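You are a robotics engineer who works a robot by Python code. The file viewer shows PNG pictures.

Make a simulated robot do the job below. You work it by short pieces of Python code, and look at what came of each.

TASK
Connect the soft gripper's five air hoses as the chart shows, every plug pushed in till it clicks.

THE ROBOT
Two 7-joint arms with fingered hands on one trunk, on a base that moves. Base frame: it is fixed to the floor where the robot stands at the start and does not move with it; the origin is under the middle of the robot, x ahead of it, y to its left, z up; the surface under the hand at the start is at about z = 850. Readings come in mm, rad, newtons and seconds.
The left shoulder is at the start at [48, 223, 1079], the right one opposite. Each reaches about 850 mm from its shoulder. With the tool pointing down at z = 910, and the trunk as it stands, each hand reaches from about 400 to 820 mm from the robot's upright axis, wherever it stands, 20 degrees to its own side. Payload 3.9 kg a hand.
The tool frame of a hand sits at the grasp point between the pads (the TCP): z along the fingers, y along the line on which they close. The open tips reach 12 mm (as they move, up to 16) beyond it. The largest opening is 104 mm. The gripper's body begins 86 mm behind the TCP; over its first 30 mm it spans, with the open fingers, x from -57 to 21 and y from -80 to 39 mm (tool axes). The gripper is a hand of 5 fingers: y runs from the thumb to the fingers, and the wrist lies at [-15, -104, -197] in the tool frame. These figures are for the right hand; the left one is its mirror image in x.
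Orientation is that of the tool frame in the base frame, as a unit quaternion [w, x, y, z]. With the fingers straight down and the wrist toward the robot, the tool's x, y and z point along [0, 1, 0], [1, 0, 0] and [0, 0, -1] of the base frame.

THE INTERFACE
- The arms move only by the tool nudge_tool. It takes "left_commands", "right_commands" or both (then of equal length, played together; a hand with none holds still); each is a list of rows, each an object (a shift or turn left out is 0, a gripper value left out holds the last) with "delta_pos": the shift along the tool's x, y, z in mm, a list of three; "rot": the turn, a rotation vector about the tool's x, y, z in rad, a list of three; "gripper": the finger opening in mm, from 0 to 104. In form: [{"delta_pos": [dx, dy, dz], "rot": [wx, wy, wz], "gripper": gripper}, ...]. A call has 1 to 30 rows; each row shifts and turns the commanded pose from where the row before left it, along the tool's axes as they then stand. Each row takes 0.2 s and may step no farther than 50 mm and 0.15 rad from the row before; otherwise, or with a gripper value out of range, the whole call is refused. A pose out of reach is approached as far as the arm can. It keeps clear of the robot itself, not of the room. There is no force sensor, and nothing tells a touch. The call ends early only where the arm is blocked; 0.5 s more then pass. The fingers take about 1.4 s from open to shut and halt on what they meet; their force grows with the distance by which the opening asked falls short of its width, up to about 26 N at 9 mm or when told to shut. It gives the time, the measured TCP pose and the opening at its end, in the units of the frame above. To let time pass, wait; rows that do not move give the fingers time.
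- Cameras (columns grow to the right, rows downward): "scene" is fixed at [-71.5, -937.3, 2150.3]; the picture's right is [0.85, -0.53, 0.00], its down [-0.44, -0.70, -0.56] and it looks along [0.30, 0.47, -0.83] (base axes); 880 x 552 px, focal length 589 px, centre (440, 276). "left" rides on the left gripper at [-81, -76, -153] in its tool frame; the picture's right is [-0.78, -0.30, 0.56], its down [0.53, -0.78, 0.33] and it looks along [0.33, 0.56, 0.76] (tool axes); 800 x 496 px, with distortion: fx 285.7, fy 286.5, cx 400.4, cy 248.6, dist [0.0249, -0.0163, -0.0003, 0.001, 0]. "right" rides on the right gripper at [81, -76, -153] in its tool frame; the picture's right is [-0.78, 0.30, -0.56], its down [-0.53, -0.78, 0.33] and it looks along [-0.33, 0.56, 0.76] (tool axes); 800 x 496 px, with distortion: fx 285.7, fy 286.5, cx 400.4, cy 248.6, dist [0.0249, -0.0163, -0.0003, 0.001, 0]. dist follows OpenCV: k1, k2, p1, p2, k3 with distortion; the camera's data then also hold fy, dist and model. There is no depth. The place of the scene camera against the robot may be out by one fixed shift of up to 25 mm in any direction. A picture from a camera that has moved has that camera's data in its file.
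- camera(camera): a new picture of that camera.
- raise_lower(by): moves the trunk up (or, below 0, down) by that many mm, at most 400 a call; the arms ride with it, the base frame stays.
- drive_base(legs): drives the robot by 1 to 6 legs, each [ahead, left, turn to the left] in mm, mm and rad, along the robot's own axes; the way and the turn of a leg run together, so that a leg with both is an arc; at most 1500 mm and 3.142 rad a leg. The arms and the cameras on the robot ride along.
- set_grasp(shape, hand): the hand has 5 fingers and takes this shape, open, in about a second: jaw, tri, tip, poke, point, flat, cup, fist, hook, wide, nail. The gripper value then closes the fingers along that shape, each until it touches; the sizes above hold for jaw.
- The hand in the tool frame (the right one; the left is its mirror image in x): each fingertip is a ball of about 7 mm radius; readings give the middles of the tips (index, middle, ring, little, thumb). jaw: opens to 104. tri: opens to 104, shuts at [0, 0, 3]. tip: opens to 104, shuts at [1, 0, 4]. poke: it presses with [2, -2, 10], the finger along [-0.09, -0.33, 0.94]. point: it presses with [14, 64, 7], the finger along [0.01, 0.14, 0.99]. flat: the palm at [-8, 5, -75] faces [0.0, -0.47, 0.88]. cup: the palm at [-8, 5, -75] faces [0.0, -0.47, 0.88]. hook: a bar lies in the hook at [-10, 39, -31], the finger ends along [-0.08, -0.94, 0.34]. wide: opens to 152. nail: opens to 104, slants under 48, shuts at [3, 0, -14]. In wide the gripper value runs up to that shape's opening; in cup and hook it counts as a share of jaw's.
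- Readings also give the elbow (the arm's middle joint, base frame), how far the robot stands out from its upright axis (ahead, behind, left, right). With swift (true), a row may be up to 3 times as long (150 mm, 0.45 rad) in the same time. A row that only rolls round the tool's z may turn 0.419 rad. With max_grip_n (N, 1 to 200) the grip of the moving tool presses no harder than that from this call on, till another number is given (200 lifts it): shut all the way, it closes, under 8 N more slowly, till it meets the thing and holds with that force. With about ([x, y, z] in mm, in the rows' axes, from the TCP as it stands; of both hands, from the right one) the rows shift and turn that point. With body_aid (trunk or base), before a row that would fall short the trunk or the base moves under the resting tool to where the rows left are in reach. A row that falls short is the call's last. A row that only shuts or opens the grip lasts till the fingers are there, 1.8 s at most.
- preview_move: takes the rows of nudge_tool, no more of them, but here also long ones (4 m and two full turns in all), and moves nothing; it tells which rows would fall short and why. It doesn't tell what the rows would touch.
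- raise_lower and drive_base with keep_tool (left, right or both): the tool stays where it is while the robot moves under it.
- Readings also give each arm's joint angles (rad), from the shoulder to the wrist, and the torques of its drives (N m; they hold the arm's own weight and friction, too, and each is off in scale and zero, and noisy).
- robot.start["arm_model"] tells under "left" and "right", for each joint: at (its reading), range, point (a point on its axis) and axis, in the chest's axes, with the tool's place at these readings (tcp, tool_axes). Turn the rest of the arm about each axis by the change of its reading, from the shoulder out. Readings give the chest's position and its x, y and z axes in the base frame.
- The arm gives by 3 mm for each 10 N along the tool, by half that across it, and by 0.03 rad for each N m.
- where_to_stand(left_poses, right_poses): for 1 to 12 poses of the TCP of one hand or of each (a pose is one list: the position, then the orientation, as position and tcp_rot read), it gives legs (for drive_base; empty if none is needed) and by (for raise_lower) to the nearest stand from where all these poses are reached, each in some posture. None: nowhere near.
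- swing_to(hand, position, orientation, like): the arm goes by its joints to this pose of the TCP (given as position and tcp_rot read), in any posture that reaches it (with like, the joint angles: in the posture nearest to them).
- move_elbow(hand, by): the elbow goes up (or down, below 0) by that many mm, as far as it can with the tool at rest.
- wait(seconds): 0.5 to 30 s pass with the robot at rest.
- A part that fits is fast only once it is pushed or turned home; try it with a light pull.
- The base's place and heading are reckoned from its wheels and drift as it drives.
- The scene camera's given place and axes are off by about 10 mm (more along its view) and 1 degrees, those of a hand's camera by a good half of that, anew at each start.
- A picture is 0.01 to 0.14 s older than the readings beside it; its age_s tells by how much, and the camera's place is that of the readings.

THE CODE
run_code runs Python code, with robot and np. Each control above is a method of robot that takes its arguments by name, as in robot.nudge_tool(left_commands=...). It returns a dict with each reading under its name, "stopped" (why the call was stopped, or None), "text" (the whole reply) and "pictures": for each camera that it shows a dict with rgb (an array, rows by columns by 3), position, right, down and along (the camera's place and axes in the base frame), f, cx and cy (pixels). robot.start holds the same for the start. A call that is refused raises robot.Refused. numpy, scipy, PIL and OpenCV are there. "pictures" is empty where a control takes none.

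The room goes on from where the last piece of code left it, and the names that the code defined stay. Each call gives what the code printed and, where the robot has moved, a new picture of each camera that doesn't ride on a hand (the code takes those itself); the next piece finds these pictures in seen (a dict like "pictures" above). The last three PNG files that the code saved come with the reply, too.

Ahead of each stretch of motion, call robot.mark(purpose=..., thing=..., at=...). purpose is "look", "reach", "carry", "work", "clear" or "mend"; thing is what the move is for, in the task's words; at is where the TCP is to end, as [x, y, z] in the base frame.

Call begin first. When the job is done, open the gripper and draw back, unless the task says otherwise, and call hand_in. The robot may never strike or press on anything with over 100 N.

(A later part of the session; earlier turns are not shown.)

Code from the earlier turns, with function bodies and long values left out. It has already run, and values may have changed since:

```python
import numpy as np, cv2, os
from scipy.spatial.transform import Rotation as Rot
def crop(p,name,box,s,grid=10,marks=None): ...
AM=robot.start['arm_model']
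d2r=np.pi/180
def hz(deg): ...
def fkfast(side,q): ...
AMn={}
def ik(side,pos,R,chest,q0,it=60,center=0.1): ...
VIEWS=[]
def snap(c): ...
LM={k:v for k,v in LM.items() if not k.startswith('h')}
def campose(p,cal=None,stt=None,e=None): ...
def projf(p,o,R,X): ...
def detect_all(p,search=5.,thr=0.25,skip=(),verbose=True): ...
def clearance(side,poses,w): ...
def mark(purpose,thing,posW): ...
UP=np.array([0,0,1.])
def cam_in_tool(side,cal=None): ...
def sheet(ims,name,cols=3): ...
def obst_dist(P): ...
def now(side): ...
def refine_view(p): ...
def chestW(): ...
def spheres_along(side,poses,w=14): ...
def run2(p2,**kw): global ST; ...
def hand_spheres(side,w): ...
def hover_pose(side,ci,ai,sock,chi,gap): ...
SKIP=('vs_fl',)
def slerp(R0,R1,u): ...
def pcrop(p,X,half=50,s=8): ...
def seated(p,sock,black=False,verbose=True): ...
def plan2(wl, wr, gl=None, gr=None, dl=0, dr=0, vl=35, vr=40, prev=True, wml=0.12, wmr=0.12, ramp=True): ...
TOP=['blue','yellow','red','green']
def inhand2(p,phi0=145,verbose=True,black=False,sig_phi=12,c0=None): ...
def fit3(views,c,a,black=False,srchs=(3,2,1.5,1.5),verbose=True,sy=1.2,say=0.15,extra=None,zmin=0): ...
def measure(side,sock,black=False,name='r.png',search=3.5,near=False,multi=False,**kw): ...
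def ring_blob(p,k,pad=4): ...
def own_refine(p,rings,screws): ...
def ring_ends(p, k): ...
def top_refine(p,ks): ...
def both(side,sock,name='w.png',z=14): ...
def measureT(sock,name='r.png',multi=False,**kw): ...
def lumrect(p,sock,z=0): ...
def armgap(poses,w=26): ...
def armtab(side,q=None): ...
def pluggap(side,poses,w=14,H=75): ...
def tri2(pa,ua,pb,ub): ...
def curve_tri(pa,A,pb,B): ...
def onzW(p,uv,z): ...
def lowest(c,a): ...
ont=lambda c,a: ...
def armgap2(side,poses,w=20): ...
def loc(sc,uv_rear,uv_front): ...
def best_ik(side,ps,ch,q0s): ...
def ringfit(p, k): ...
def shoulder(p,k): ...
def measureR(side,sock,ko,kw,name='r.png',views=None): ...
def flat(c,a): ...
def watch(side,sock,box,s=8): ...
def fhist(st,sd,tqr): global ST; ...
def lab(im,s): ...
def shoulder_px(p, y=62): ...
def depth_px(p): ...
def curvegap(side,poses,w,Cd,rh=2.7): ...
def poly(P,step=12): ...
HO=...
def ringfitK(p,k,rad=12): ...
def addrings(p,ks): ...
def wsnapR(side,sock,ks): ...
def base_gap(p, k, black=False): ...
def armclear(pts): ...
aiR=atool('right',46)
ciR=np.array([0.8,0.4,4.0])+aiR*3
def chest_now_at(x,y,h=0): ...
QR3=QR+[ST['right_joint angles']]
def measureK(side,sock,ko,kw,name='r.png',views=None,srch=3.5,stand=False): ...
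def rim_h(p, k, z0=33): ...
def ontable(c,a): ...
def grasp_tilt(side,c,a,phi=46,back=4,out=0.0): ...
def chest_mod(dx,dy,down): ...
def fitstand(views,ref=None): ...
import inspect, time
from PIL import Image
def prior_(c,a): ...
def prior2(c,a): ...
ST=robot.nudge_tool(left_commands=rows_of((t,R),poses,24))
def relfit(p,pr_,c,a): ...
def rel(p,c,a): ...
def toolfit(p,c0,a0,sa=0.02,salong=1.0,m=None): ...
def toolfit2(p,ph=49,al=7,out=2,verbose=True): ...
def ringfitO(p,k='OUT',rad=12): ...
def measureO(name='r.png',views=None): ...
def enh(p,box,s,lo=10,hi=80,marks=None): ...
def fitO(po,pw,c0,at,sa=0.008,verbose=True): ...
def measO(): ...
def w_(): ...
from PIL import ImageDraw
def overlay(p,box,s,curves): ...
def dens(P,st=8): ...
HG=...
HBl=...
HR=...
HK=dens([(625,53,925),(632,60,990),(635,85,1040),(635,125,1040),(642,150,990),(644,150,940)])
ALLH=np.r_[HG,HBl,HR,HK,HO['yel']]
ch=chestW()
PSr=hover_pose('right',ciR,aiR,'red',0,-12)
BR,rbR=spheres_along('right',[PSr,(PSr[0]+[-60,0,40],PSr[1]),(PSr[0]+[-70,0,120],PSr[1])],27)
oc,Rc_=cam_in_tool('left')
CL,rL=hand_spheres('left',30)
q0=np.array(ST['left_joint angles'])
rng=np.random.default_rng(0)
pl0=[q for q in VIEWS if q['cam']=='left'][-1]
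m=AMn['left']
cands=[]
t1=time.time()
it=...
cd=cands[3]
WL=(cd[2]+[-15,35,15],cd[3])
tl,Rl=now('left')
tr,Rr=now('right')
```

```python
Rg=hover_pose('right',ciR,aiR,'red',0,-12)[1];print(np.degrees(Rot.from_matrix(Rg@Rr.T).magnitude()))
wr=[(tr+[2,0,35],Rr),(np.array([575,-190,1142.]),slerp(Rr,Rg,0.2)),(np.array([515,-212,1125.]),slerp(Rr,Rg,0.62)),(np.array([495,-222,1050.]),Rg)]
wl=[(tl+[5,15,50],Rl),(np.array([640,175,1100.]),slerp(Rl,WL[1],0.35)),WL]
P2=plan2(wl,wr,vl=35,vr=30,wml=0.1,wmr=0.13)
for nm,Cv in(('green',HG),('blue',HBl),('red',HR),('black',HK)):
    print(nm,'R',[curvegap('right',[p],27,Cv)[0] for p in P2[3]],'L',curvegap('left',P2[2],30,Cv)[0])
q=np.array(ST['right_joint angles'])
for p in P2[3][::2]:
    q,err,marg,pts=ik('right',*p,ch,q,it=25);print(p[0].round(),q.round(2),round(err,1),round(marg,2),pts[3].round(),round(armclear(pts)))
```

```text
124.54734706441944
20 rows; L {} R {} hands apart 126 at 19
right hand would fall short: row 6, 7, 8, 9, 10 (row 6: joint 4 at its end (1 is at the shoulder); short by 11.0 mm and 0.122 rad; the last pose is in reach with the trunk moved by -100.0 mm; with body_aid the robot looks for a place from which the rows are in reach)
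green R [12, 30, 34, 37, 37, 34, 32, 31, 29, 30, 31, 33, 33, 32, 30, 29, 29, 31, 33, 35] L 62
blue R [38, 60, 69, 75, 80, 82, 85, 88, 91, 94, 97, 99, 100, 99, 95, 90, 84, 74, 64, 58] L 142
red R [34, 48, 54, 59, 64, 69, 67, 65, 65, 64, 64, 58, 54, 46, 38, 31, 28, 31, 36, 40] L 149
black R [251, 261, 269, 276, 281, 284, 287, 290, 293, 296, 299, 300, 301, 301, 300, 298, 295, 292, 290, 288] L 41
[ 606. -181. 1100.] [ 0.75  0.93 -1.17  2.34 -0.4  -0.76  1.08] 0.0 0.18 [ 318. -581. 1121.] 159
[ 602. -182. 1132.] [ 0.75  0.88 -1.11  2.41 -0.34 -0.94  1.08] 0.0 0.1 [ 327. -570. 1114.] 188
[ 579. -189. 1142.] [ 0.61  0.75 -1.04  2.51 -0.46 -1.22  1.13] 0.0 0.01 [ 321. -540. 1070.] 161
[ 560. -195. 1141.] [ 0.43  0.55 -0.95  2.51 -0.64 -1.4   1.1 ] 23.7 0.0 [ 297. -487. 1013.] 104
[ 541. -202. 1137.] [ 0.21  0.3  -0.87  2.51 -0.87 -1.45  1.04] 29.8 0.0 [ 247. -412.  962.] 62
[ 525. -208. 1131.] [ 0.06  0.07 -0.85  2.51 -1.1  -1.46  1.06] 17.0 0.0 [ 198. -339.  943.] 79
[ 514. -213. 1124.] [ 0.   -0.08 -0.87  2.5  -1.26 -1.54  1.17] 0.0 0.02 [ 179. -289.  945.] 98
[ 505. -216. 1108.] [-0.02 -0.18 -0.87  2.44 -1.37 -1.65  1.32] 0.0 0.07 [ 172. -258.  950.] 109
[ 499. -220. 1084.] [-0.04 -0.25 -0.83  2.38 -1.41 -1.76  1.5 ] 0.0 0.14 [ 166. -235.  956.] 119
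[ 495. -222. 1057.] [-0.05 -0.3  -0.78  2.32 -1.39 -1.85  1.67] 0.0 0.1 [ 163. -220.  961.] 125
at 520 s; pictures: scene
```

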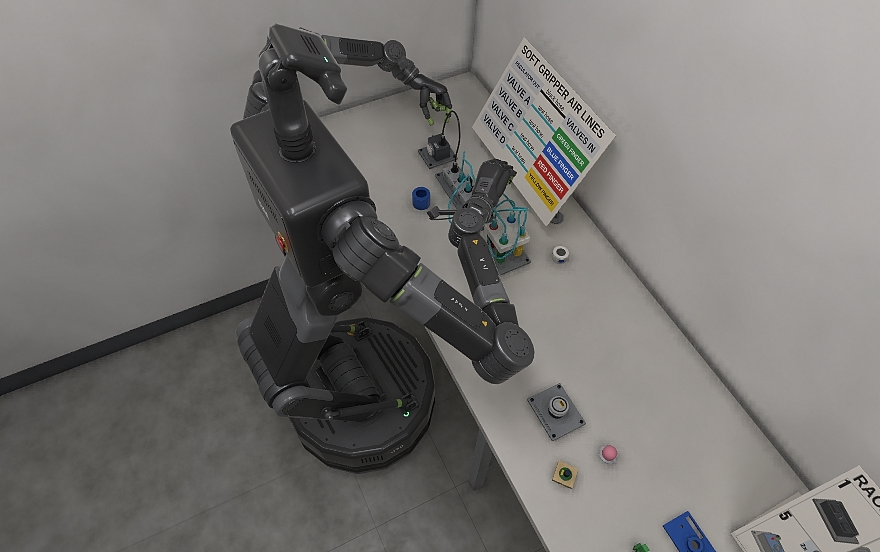

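```python
wr=[(tr+[3,0,28],Rr),(tr+[3,-8,52],Rr)]
P2=plan2(wl,wr,vl=35,vr=18,wml=0.1,wmr=0.13)
print({nm:(curvegap('right',P2[3][-1:],27,Cv)[0],curvegap('left',P2[2],30,Cv)[0]) for nm,Cv in(('green',HG),('red',HR),('black',HK))})
q=np.array(ST['left_joint angles'])
for p in P2[2][::2]+P2[2][-1:]:
    q,err,marg,pts=ik('left',*p,ch,q,it=25);print(p[0].round(),q.round(2),round(err,1),round(marg,2),pts[3].round(),round(armclear(pts)))
```

```text
16 rows; L {} R {} hands apart 121 at 15
every row is in reach
{'green': (48, 62), 'red': (52, 149), 'black': (276, 41)}
[659. 197. 972.] [ 0.99  1.09 -1.21  1.32  2.26 -0.83 -0.35] 0.0 0.6 [ 305.  399. 1182.] 61
[ 661.  205. 1025.] [ 0.95  1.13 -1.02  1.38  2.18 -0.9  -0.28] 0.0 0.68 [ 292.  406. 1187.] 55
[ 651.  193. 1072.] [ 0.8   1.2  -0.81  1.56  2.18 -0.81 -0.35] 0.0 0.68 [ 265.  417. 1187.] 47
[ 639.  173. 1101.] [ 0.59  1.22 -0.57  1.7   2.2  -0.71 -0.45] 0.0 0.66 [ 243.  420. 1176.] 46
[ 630.  144. 1118.] [ 0.37  1.14 -0.32  1.82  2.14 -0.64 -0.55] 0.0 0.69 [ 230.  411. 1144.] 56
[ 621.  101. 1132.] [ 0.27  0.99 -0.18  1.94  2.01 -0.59 -0.62] 0.0 0.57 [ 228.  387. 1097.] 80
[ 613.   47. 1142.] [ 0.24  0.8  -0.17  2.03  1.86 -0.55 -0.71] 0.0 0.48 [ 235.  350. 1051.] 117
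[ 605.  -11. 1146.] [ 0.24  0.62 -0.22  2.08  1.75 -0.52 -0.86] 0.0 0.44 [ 243.  302. 1012.] 140
[ 603.  -26. 1146.] [ 0.23  0.55 -0.23  2.08  1.72 -0.54 -0.9 ] 0.0 0.43 [244. 283. 999.] 129
at 520 s; pictures: scene
```

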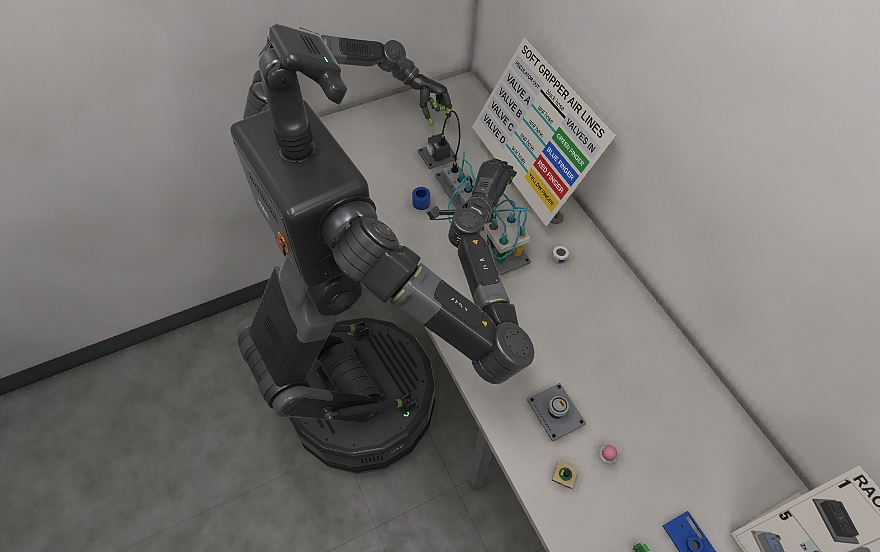

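```python
mark('clear','air hoses',WL[0])
run2(P2)
po=snap('left');pw=snap('right');ps=snap('scene')
Image.fromarray(po['rgb']).resize((1600,992),Image.LANCZOS).save('l.png')
Image.fromarray(pw['rgb']).resize((1600,992),Image.LANCZOS).save('r.png')
sheet([pcrop(po,LM['red']+UP*15,60,8),crop(ps,None,(420,130,560,270),6.8)],'s.png')
```

```text
left t 524.2 posW [ 602.   -22.7 1148. ] w 30.0 tips [-1.6, 21.8, 4.0] [0.4, -22.9, 3.2] q [ 0.4   0.87 -0.56  2.08  2.33 -0.21 -1.34] elbow [268.7, 352.1, 1075.2] stopped None
  err [0.5 0.7 2.2] [ 0.  5. -4.]
right t 524.2 posW [ 607.5 -188.  1140.9] w 27.3 tips [-0.9, 19.5, 3.3] [-0.1, -21.4, 3.1] q [ 0.87  0.97 -1.16  2.39 -0.22 -0.8   1.03] elbow [326.0, -595.1, 1150.7] stopped None
  err [0.3 0.1 0.4] [-1.  1. -2.]
at 524 s; pictures: scene, l.png, r.png, s.png
```

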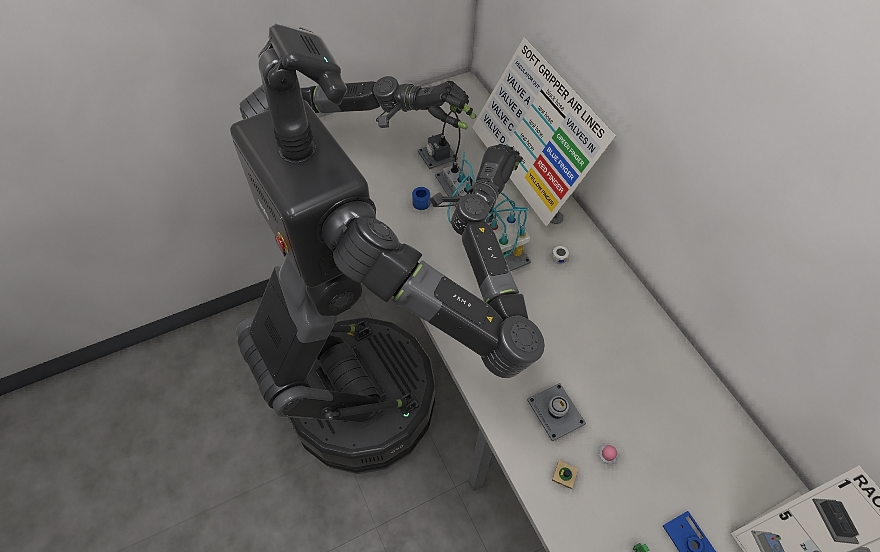

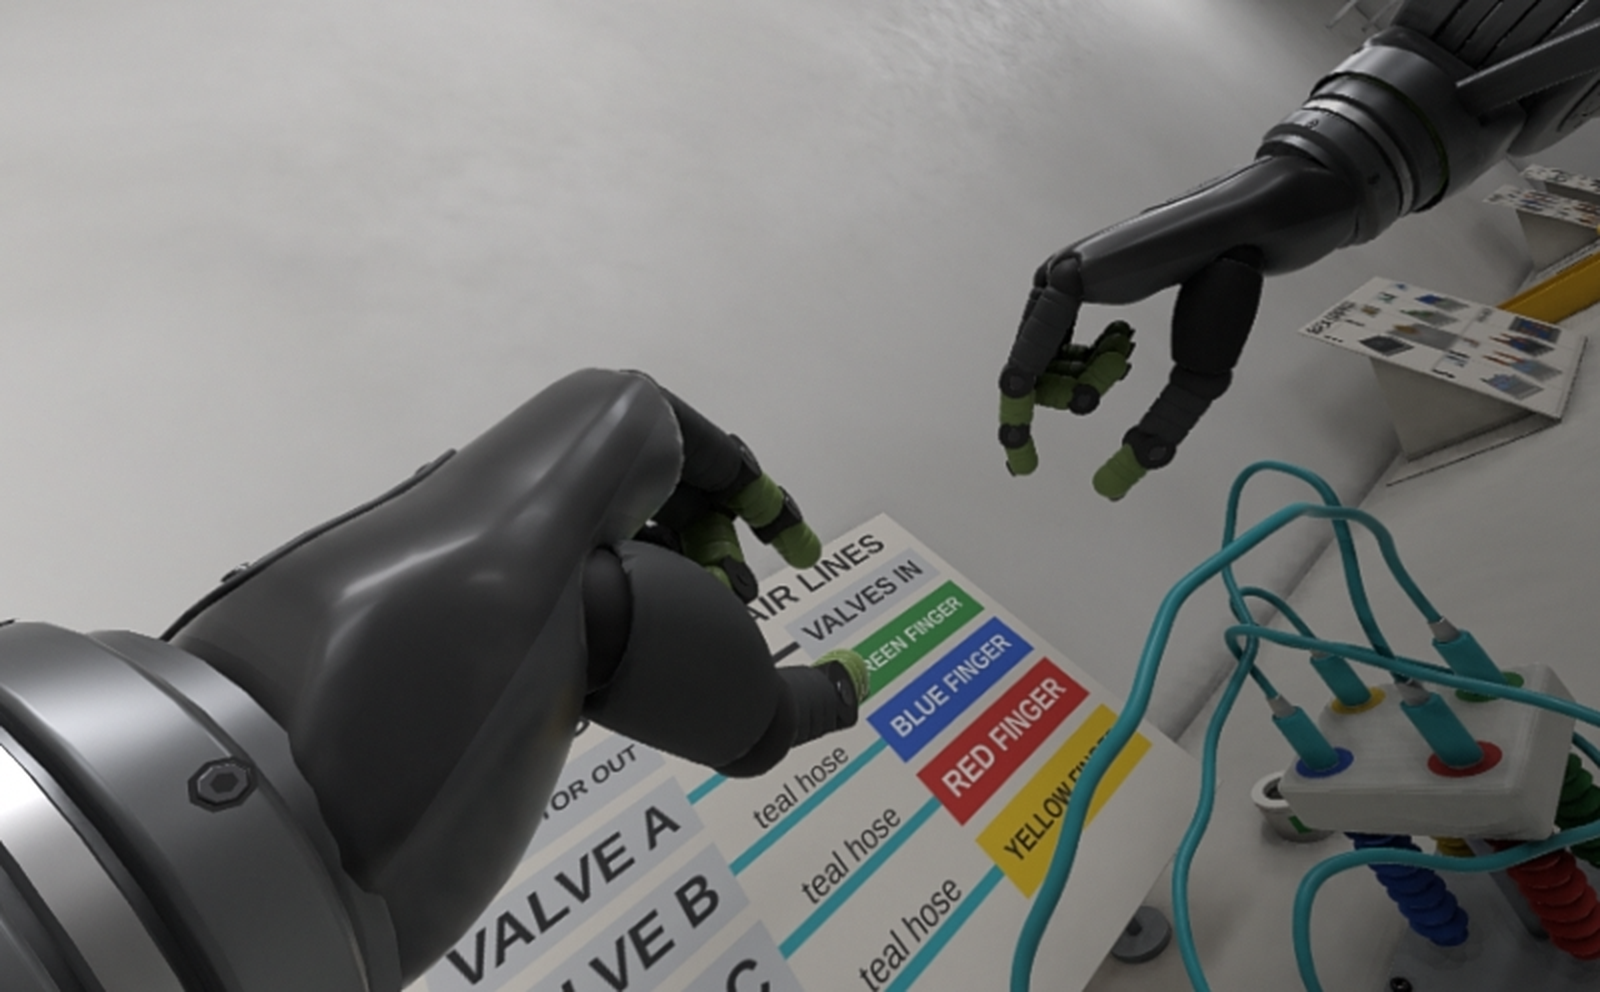

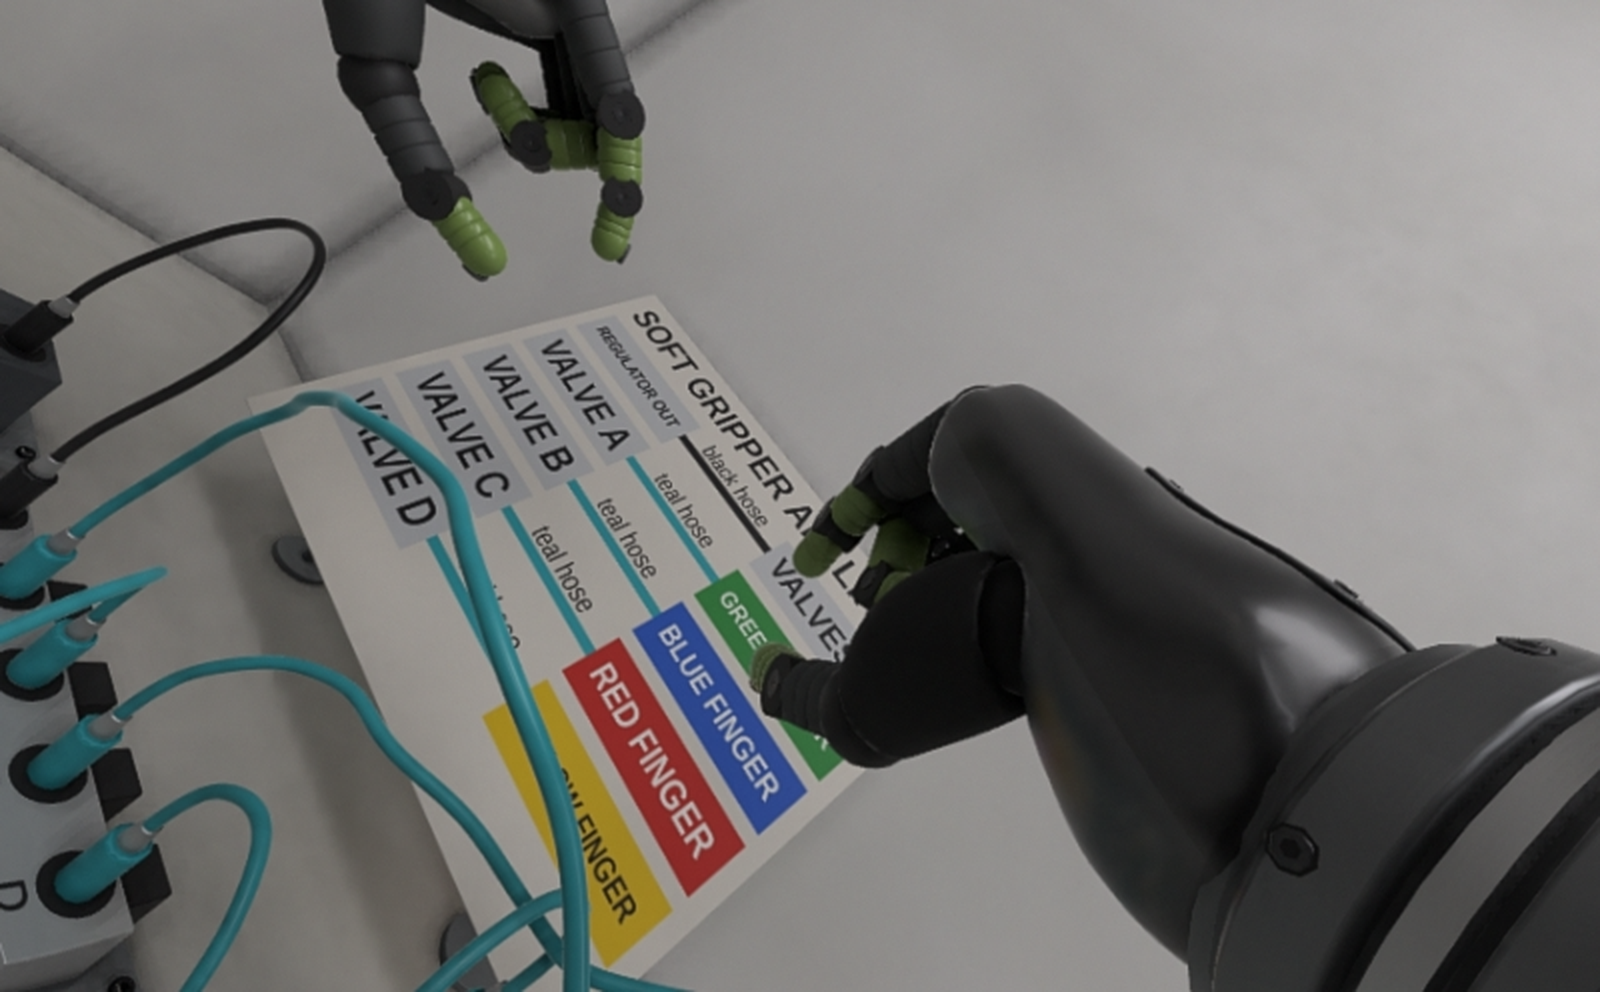

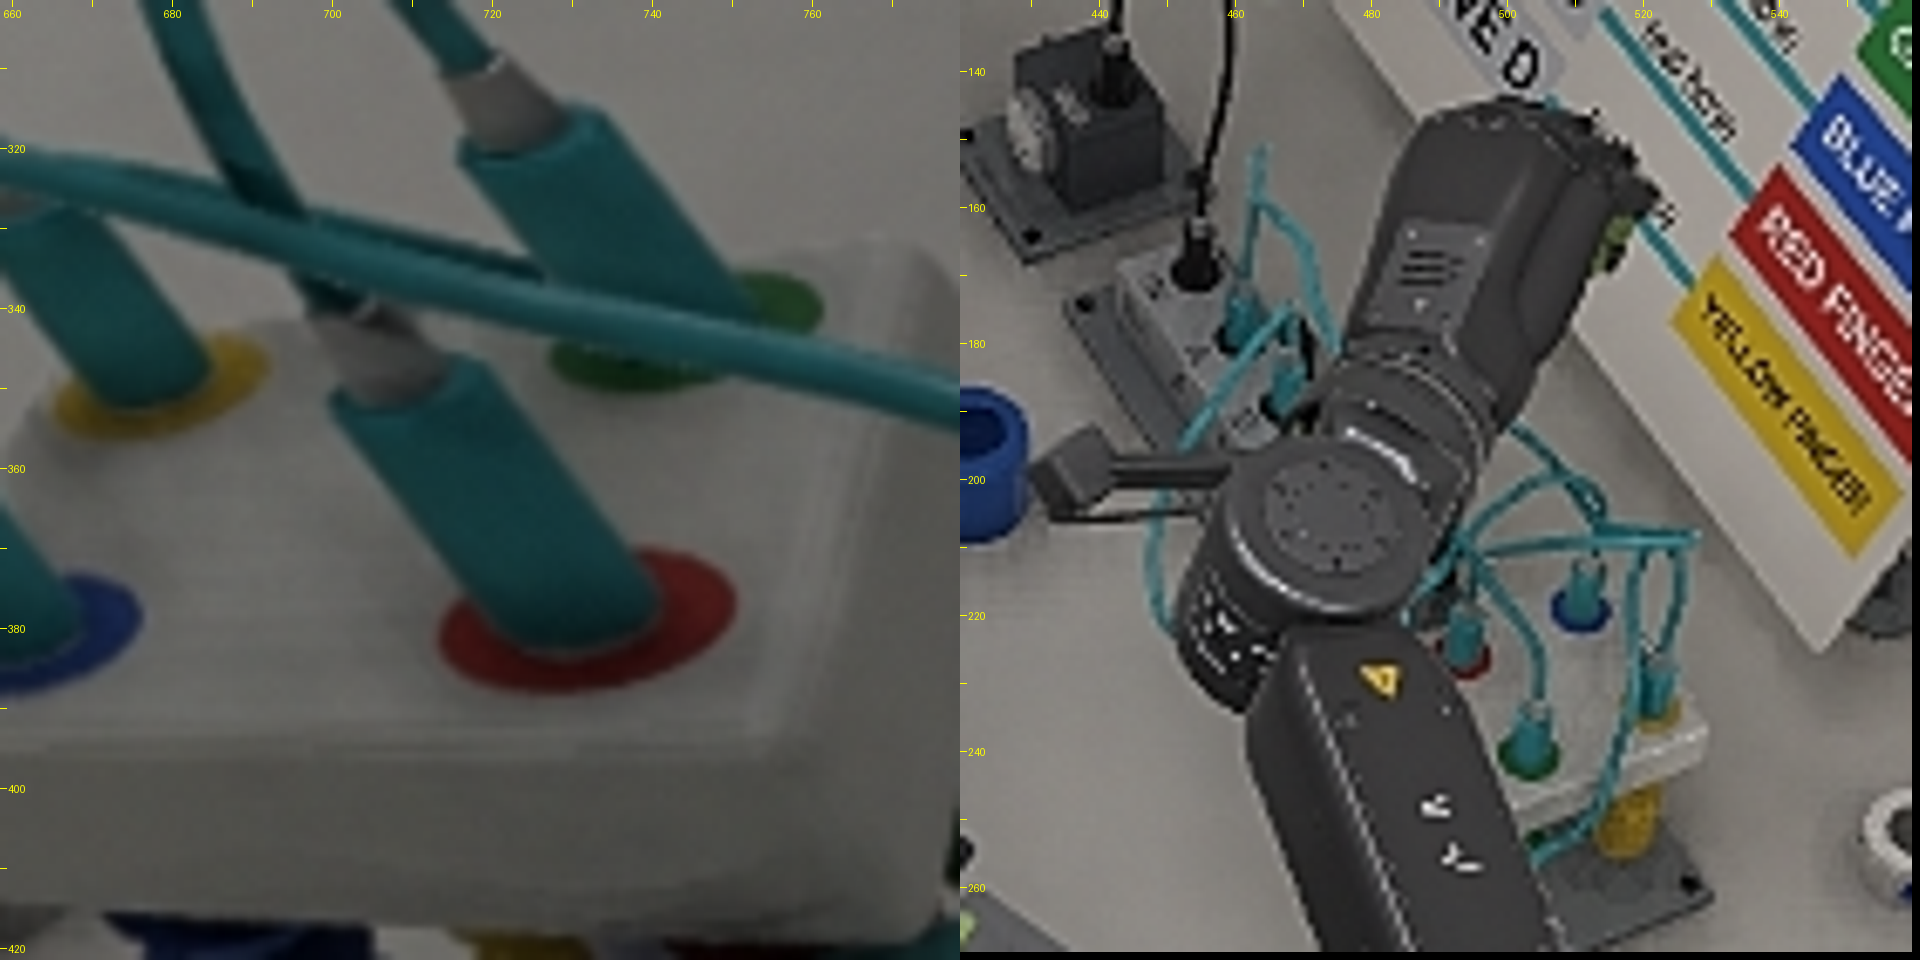

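```python
def avgsnap(side,n=8):
    p=snap(side);acc=p['rgb'].astype('f4')
    for i in range(n-1): acc+=robot.camera(camera=side)['pictures'][side]['rgb']
    p['rgb']=np.clip(acc/n+0.5,0,255).astype('u1');return p
pa=avgsnap('left');pa['obs']={}
pa['obs']={'red':np.array([732,379.]),'blue':np.array([662,380.5]),'yellow':np.array([679,349.5])};refine_view(pa)
for it in range(2):
    for k in TOP:
        r_=ringfit(pa,k);print(k,r_)
        if r_ and r_[1]>25: pa['obs'][k]=r_[0]
    refine_view(pa)
def rectif(q,k,gain=130):
    o,R=campose(q);P=LM[k];az=np.arctan2(*(o-P)[1::-1]);u=np.array([-np.sin(az),np.cos(az),0])
    xs=np.arange(-14,14,0.06);zs=np.arange(42,-9,-0.06);X=P+xs[None,:,None]*u+zs[:,None,None]*UP
    uv=projf(q,o,R,X.reshape(-1,3))[0].reshape(len(zs),len(xs),2).astype('f4');im=cv2.remap(q['rgb'],uv[...,0],uv[...,1],cv2.INTER_CUBIC)
    im=(np.clip((im.astype('f4')-5)/gain,0,1)**0.8*255).astype('u1')
    for z in(0,25,33): im[int((42-z)/0.06),::6]=[255,0,255]
    return Image.fromarray(im)
sheet([rectif(pa,k) for k in('blue','yellow','red','green')],'l.png',cols=4)
for k in('blue','yellow','red','green'):
    print(k,base_gap(pa,k),shoulder(pa,k),np.degrees(np.arctan2((campose(pa)[0]-LM[k])[2],np.linalg.norm((campose(pa)[0]-LM[k])[:2]))).round(1));seated(pa,k)
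```

```text
view 435 n 3 res [1.7 0.7 1.2] e [-2.4 -1.   0.2] [-0.07 -0.25 -0.39]
blue (array([661.309, 380.853]), 72, array([-0.62,  0.28, -0.25]))
yellow (array([678.108, 349.952]), 69, array([-0.81,  0.3 , -0.09]))
red (array([731.379, 378.971]), 68, array([-0.76,  0.19, -0.19]))
green None
  view 435 n 3 res [0.  0.3 0.3] e [-0.1  0.9  0.2] [ 0.03  0.1  -0.2 ]
blue (array([661.344, 380.846]), 72, array([ 0.08, -0.02, -0.23]))
yellow (array([678.164, 349.955]), 70, array([ 0.01,  0.02, -0.07]))
red (array([731.405, 378.962]), 69, array([ 0.02, -0.01, -0.17]))
green None
  view 435 n 3 res [0.1 0.3 0.3] e [-0.1  0.7  0.2] [ 0.02  0.1  -0.25]
blue (1.0, 19) (np.float64(24.0), 26) 28.3
blue gap -1.04 axis [-0.007  0.01  -1.   ]
yellow (2.2, 18) (np.float64(24.73), 19) 25.6
yellow gap 0.53 axis [ 0.046  0.012 -0.999]
red (2.1, 19) (np.float64(25.21), 27) 30.4
red gap 0.8 axis [ 0.005 -0.004 -1.   ]
green (0.1, 12) (np.float64(24.02), 21) 27.0
green gap -0.66 axis [-0.006  0.001 -1.   ]
at 524 s; pictures: l.png
```

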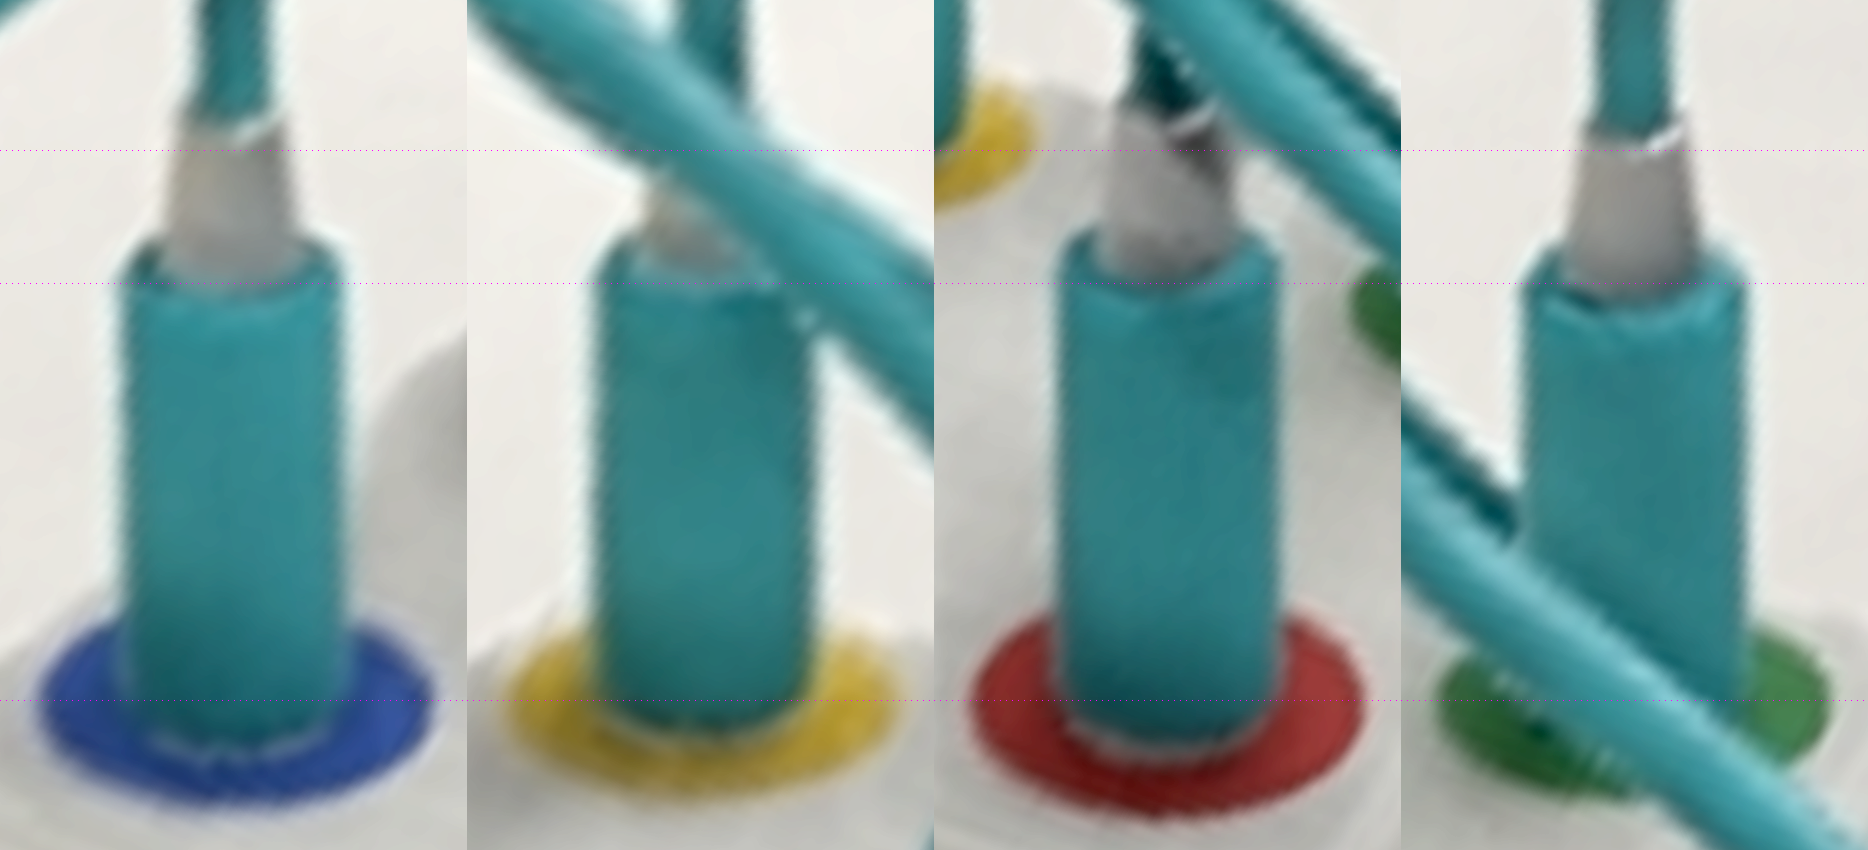

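```python
def rectif2(q,k,gain=130,st=0.08,lab_=None):
    o,R=campose(q);P=LM[k];az=np.arctan2(*(o-P)[1::-1]);u=np.array([-np.sin(az),np.cos(az),0])
    r_=ringfit(q,k) if k in TOP else ringfitK(q,k);sh=(r_[0]-projf(q,o,R,P)[0][0]) if r_ else 0
    xs=np.arange(-14,14,st);zs=np.arange(40,-12,-st);X=P+xs[None,:,None]*u+zs[:,None,None]*UP
    uv=(projf(q,o,R,X.reshape(-1,3))[0]+sh).reshape(len(zs),len(xs),2).astype('f4');im=cv2.remap(q['rgb'],uv[...,0],uv[...,1],cv2.INTER_CUBIC)
    im=(np.clip((im.astype('f4')-5)/gain,0,1)**0.8*255).astype('u1');el=np.arctan2((o-P)[2],np.linalg.norm((o-P)[:2]))
    im=Image.fromarray(im);d=ImageDraw.Draw(im)
    for z,r in((0,6.2),(26.5,4.3)):
        th=az+np.linspace(-1.2,1.2,17)
        for t_ in th:
            Y=P+UP*z+r*np.r_[np.cos(t_),np.sin(t_),0];n_=np.cross(u,UP);s_=((P-o)@n_)/((Y-o)@n_);Y=o+(Y-o)*s_
            x,y=((Y-P)@u+14)/st,(40-(Y-P)[2])/st;d.ellipse([x-1,y-1,x+1,y+1],fill='magenta')
    d.text((4,4),f"{k} v{q['id']} {q['cam']} t{q['state']['t']:.0f} el{np.degrees(el):.0f} n{r_[1] if r_ else 0}",fill='black');return im
rows=[]
for q in VIEWS[230:]:
    if q['cam']=='scene': continue
    o,R=campose(q);s=''
    for k in TOP:
        uv,Xc=projf(q,o,R,np.array([LM[k],LM[k]+UP*33]))
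        if Xc[:,2].min()<50 or uv.min()<12 or uv[:,0].max()>788 or uv[:,1].max()>484: continue
        res=np.linalg.norm(uv[1]-uv[0])/33
        if res>1.0:
            r_=ringfit(q,k)
            if r_ and r_[1]>40: s+=f' {k}:{res:.2f}({r_[1]})'
    if s: print(q['id'],q['cam'],round(q['state']['t']),s)
```

```text
231 right 312  blue:1.50(52) yellow:1.79(71) red:1.87(67) green:2.34(58)
240 left 332  blue:1.48(62) yellow:1.48(70) red:1.90(53) green:1.86(90)
245 right 339  blue:1.10(73) red:1.16(67)
247 left 342  blue:1.48(62) yellow:1.48(70) red:1.90(53)
249 left 343  blue:1.48(62) yellow:1.48(70) red:1.89(51)
251 left 344  blue:1.48(62) yellow:1.48(70) red:1.89(50)
253 left 346  blue:1.48(57) yellow:1.48(70) red:1.89(53)
255 left 347  blue:1.47(62) yellow:1.48(61) red:1.89(52)
256 left 348  yellow:1.49(70) red:1.90(52)
258 left 350  yellow:1.49(59) red:1.91(52)
260 left 353  blue:1.48(43) yellow:1.49(59) red:1.90(48)
263 left 354  blue:1.48(62)
265 left 357  blue:1.48(67) yellow:1.49(42) red:1.90(48) green:1.86(49)
269 left 357  blue:1.48(66) yellow:1.49(42) red:1.90(48) green:1.86(47)
273 right 364  green:2.37(59)
279 right 373  blue:1.04(74) red:1.10(69)
282 left 376  blue:1.48(62) yellow:1.48(70) red:1.90(54) green:1.86(50)
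284 left 377  blue:1.48(62) yellow:1.48(70) red:1.90(52)
286 left 379  blue:1.48(62) yellow:1.48(70) red:1.90(54)
288 left 381  blue:1.48(62) yellow:1.48(60) red:1.89(50)
290 left 382  blue:1.48(63) yellow:1.48(58) red:1.89(54)
291 left 383  blue:1.48(52) yellow:1.49(70) red:1.90(51)
293 left 383  blue:1.48(52) yellow:1.49(71) red:1.90(50)
295 left 386  blue:1.48(52) red:1.90(54)
297 left 389  blue:1.48(49) yellow:1.48(63) red:1.90(54)
298 left 389  blue:1.48(51) yellow:1.49(65) red:1.90(50)
299 left 389  blue:1.48(50) yellow:1.49(65) red:1.90(52)
300 left 390  blue:1.49(54) yellow:1.49(71) red:1.91(54)
302 left 394  blue:1.48(49) yellow:1.48(63) red:1.89(54)
304 left 398  blue:1.48(41) yellow:1.48(53)
305 left 398  blue:1.48(41) yellow:1.49(56)
306 left 399  blue:1.48(47) yellow:1.48(56) red:1.90(51)
307 left 400  blue:1.48(48) yellow:1.49(57)
308 left 400  blue:1.47(46) yellow:1.47(58) red:1.88(46)
309 left 401  blue:1.47(48) yellow:1.48(64)
310 left 402  blue:1.49(49) yellow:1.49(54) red:1.91(52)
311 left 403  blue:1.49(46) yellow:1.49(53) red:1.91(51)
312 left 404  blue:1.48(51) yellow:1.49(71) red:1.90(51)
313 left 406  blue:1.49(47) yellow:1.49(71) red:1.90(51)
315 left 406  blue:1.48(49) yellow:1.48(70) red:1.90(52)
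317 left 407  blue:1.48(46) yellow:1.48(70) red:1.89(53)
318 left 408  blue:1.48(41) yellow:1.49(67) red:1.90(49)
319 left 409  blue:1.48(50) yellow:1.48(62)
320 left 410  blue:1.48(46) yellow:1.48(62)
321 left 411  blue:1.48(55) yellow:1.48(61)
322 left 412  blue:1.48(47) yellow:1.48(62)
323 left 413  blue:1.47(52) yellow:1.48(64)
324 left 414  blue:1.48(53) yellow:1.49(57)
325 left 416  blue:1.48(43) yellow:1.48(71)
326 left 417  blue:1.47(43) yellow:1.48(61)
327 left 418  blue:1.48(42) yellow:1.49(58)
328 left 419  blue:1.49(42) yellow:1.49(58)
331 left 421  blue:1.47(48) yellow:1.48(70)
392 left 494  red:1.28(50)
410 left 509  red:1.28(50)
432 left 524  blue:1.18(72) yellow:1.07(70) red:1.39(69)
435 left 524  blue:1.18(72) yellow:1.07(70) red:1.38(69)
at 524 s; pictures: none, as the robot has not moved
```

```python
sheet([rectif2(VIEWS[331],k) for k in('blue','yellow','red','green')]+[rectif2(VIEWS[435],k) for k in('blue','yellow','red','green')],'l.png',cols=4)
sheet([rectif2(VIEWS[i],k) for i,k in((240,'blue'),(240,'yellow'),(240,'red'),(315,'red'),(231,'blue'),(231,'yellow'),(231,'red'),(317,'green'))],'r.png',cols=4)
sheet([rectif2(VIEWS[430],k) for k in('OUT','IN','A','B','C','D')],'s.png',cols=6)
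```

```text
at 524 s; pictures: l.png, r.png
```

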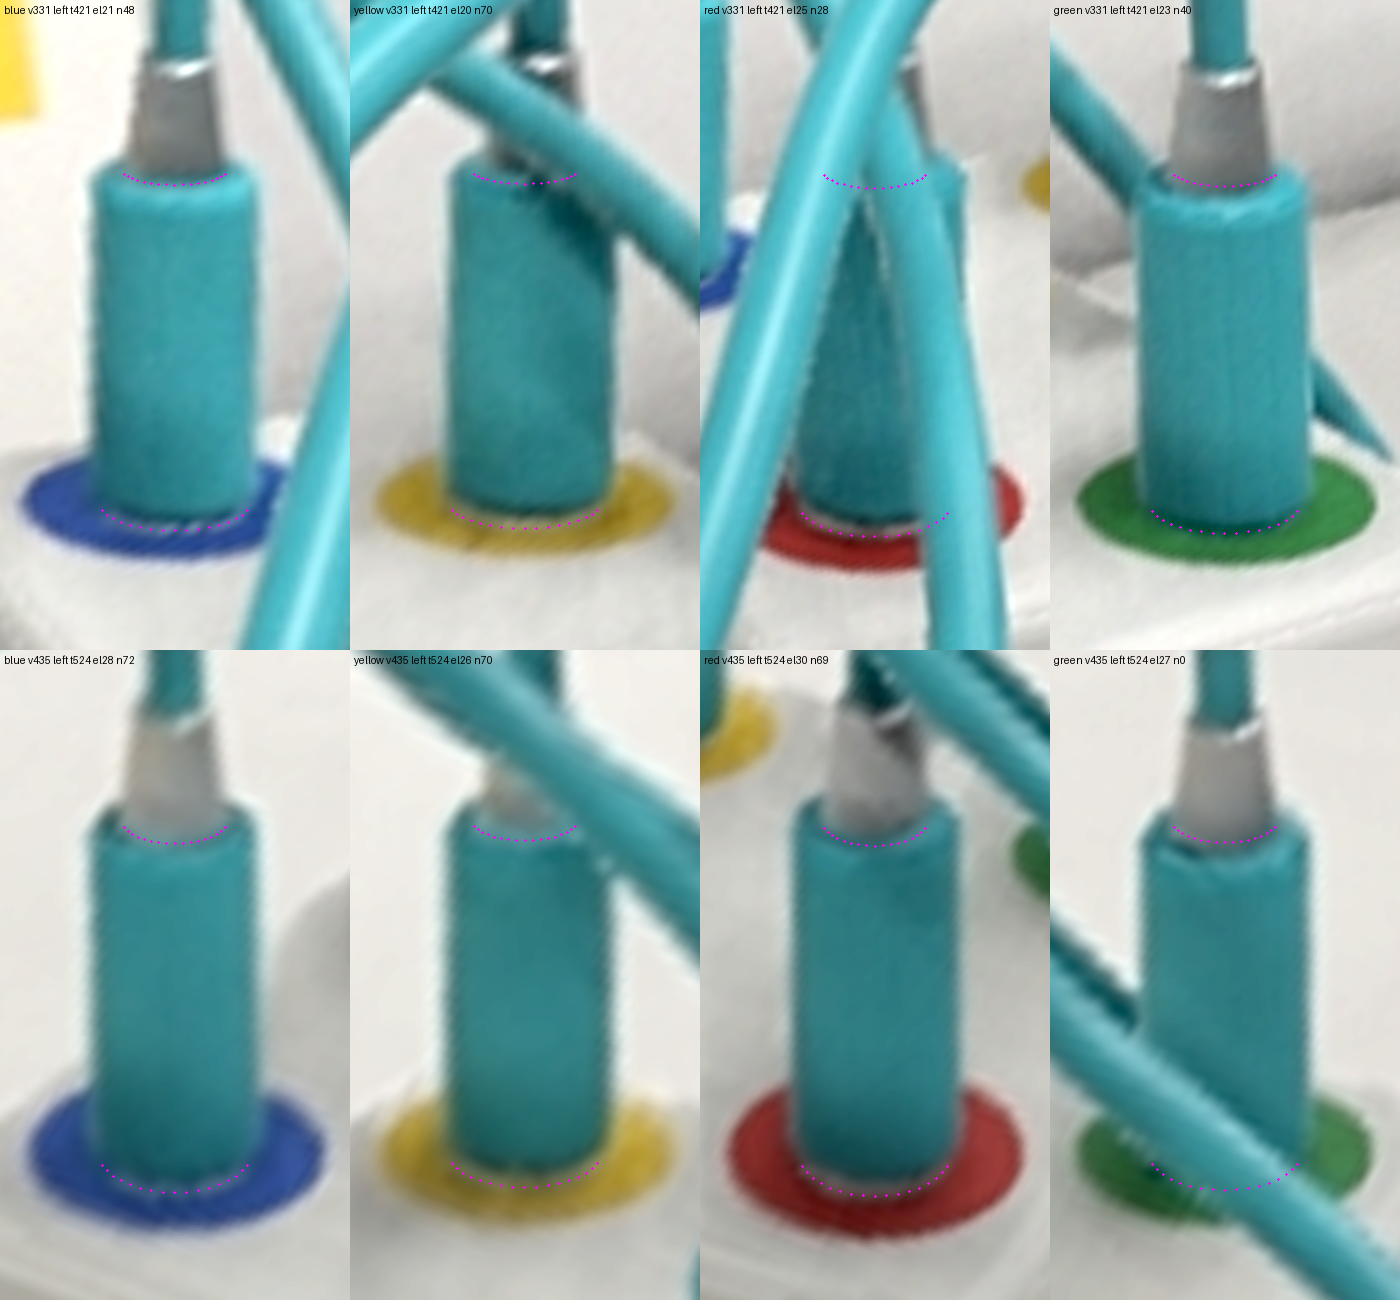

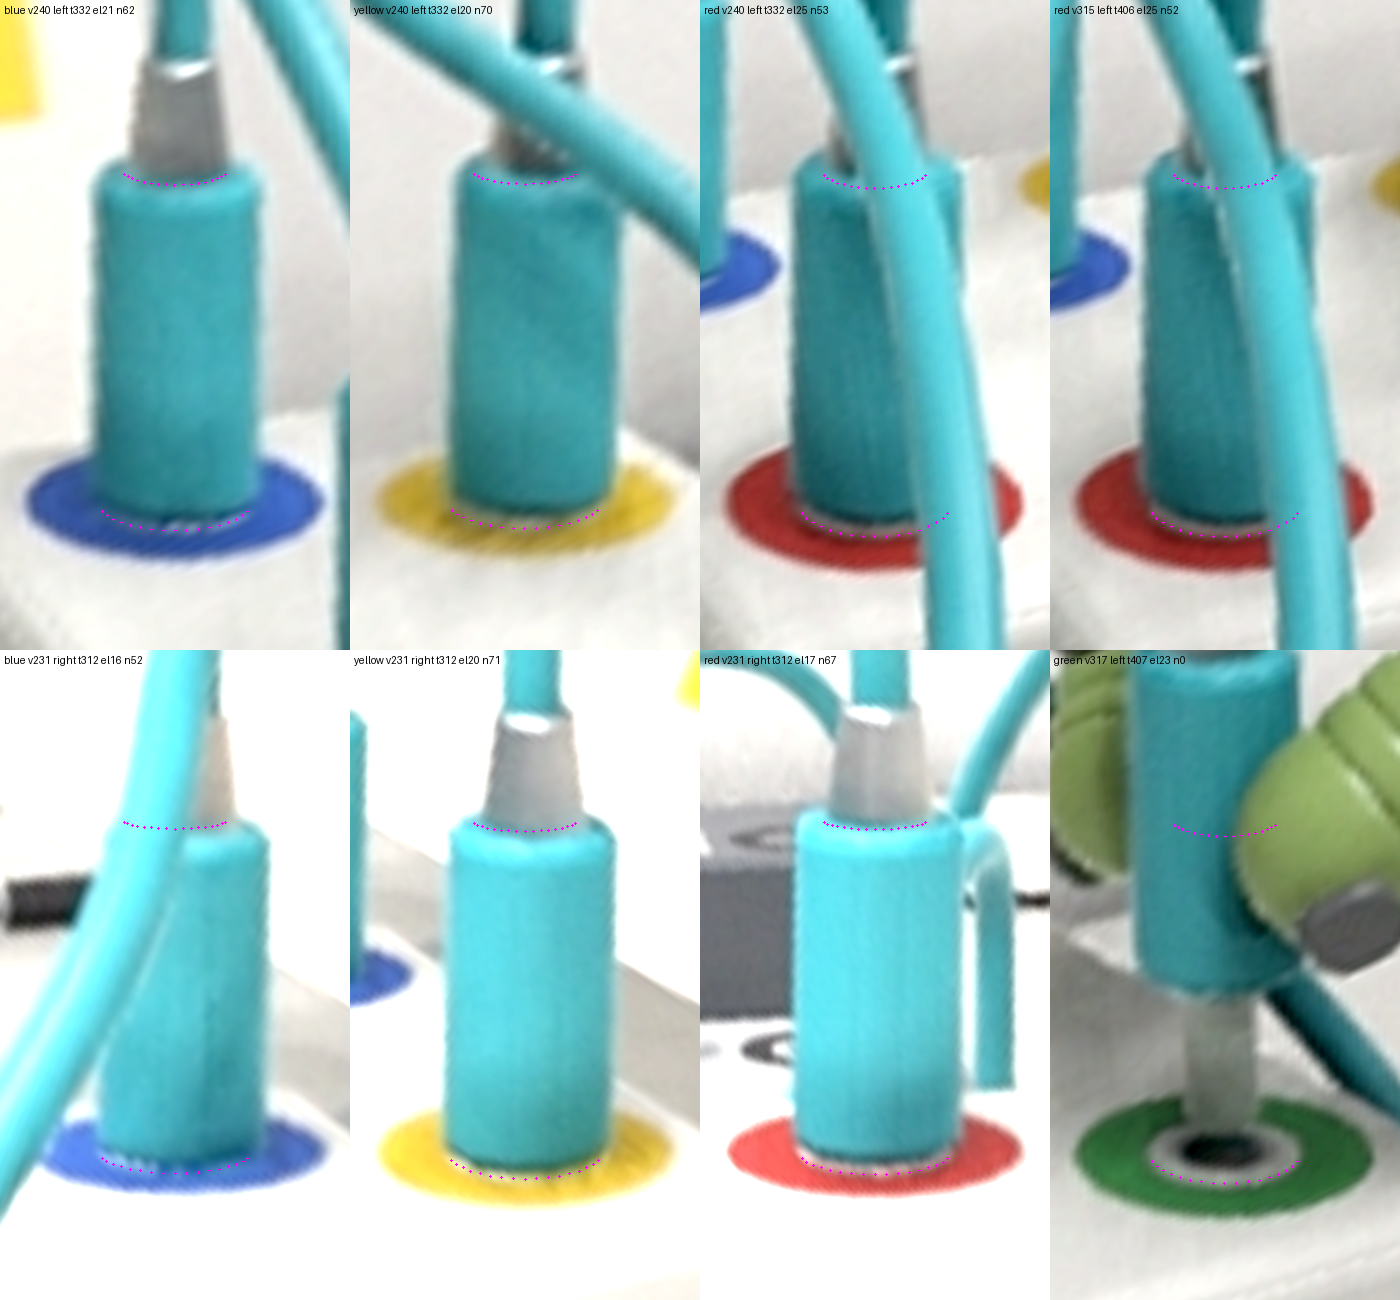

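```python
pw=snap('right');pw['e']=np.zeros(6);detect_all(pw,3,skip=SKIP,verbose=False);addrings(pw,['B','C','D','A'])
p430=VIEWS[430]
Bl_=np.array([(1275,700),(1245,660),(1231,638),(1245,630),(1280,636),(1330,648),(1400,666),(1500,689),(1595,716)])/2-0.25
Br_=[(328,451),(345,438),(360,422),(367,410),(364,400),(352,400),(335,409),(310,431),(285,458),(255,490)]
print('blue L/R');curve_tri(pa,Bl_,p430,Br_)
print('blue L/scene');curve_tri(pa,Bl_,ps,[(513,211),(513,205),(509,200),(505,199.5),(500,203),(495,208),(490,214),(485,218),(470,227),(455,226),(449.5,221)])
Gl_=np.array([(1020,985),(1035,920),(1075,820),(1130,725),(1160,630),(1200,575),(1260,535),(1310,511),(1360,518),(1385,545),(1410,585),(1438,620)])/2-0.25
Gr_=np.array([(80,530),(200,450),(300,400),(335,398),(400,440),(452,490),(480,590),(520,700),(560,810),(575,900),(577,990)])/2-0.25
print('green L/R');curve_tri(pa,Gl_,pw,Gr_)
print('green L/scene');curve_tri(pa,Gl_[6:],ps,[(475,181),(485,198),(495,212),(500,218),(504,225),(504.5,233)])
crop(ps,'s.png',(470,180,550,270),14)
```

```text
view 436 n 2 res [0.4 0.4] e [ 0.1 -0.6  0.5] [ 0.03 -0.21 -0.36]
blue L/R
[637.25 349.75] [ 607. -210. 1001.] 0.2 [318. 424.]
[622.25 329.75] [ 607. -210. 1022.] 0.1 [345. 404.]
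[615.25 318.75] [ 613. -222. 1028.] 0.0 [366. 411.]
[622.25 314.75] [ 605. -221. 1031.] 0.1 [366. 412.]
[639.75 317.75] [ 594. -223. 1023.] 0.1 [354. 429.]
[664.75 323.75] [ 579. -221. 1014.] 0.1 [331. 449.]
[699.75 332.75] [ 557. -208. 1008.] 0.2 [288. 455.]
[749.75 344.25] [ 537. -208.  997.] 9.3 [255. 490.]
[797.25 357.75] [ 523. -203.  996.] 30.6 [255. 490.]
blue L/scene
[637.25 349.75] [ 600. -197. 1008.] 0.2 [501. 202.]
[622.25 329.75] [ 604. -205. 1024.] 0.1 [505. 200.]
[615.25 318.75] [ 609. -215. 1030.] 1.2 [509. 200.]
[622.25 314.75] [ 600. -213. 1034.] 0.1 [506. 200.]
[639.75 317.75] [ 588. -210. 1029.] 0.1 [501. 202.]
[664.75 323.75] [ 574. -210. 1019.] 0.3 [496. 207.]
[699.75 332.75] [ 558. -211. 1006.] 0.0 [491. 213.]
[749.75 344.25] [ 536. -209.  992.] 0.5 [483. 219.]
[797.25 357.75] [ 516. -204.  980.] 0.3 [475. 224.]
green L/R
[509.75 492.25] [ 603.  -18. 1032.] 0.1 [142. 204.]
[517.25 459.75] [ 971. -274.  791.] 0.0 [288. 469.]
[537.25 409.75] [ 581.  -47. 1059.] 0.1 [163. 199.]
[564.75 362.25] [ 659. -180. 1014.] 0.0 [274. 390.]
[579.75 314.75] [ 560. -100. 1084.] 0.1 [211. 230.]
[599.75 287.25] [ 548. -117. 1091.] 0.1 [222. 241.]
[629.75 267.25] [ 542. -150. 1087.] 0.0 [242. 301.]
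[654.75 255.25] [ 543. -198. 1077.] 0.1 [281. 409.]
[679.75 258.75] [ 506. -114. 1092.] 0.0 [137. 206.]
[692.25 272.25] [ 505. -114. 1084.] 0.4 [113. 218.]
[704.75 292.25] [ 506. -111. 1074.] 0.3 [ 90. 231.]
[718.75 309.75] [ 505. -111. 1064.] 0.2 [ 65. 248.]
green L/scene
[629.75 267.25] [ 543. -156. 1085.] 4.9 [475. 181.]
[654.75 255.25] [ 537. -181. 1082.] 0.1 [479. 188.]
[679.75 258.75] [ 541. -223. 1062.] 0.1 [490. 205.]
[692.25 272.25] [ 551. -257. 1038.] 0.0 [500. 218.]
[704.75 292.25] [ 557. -269. 1014.] 0.3 [504. 227.]
[718.75 309.75] [ 558. -273.  994.] 0.2 [504. 233.]
at 524 s; pictures: s.png
```

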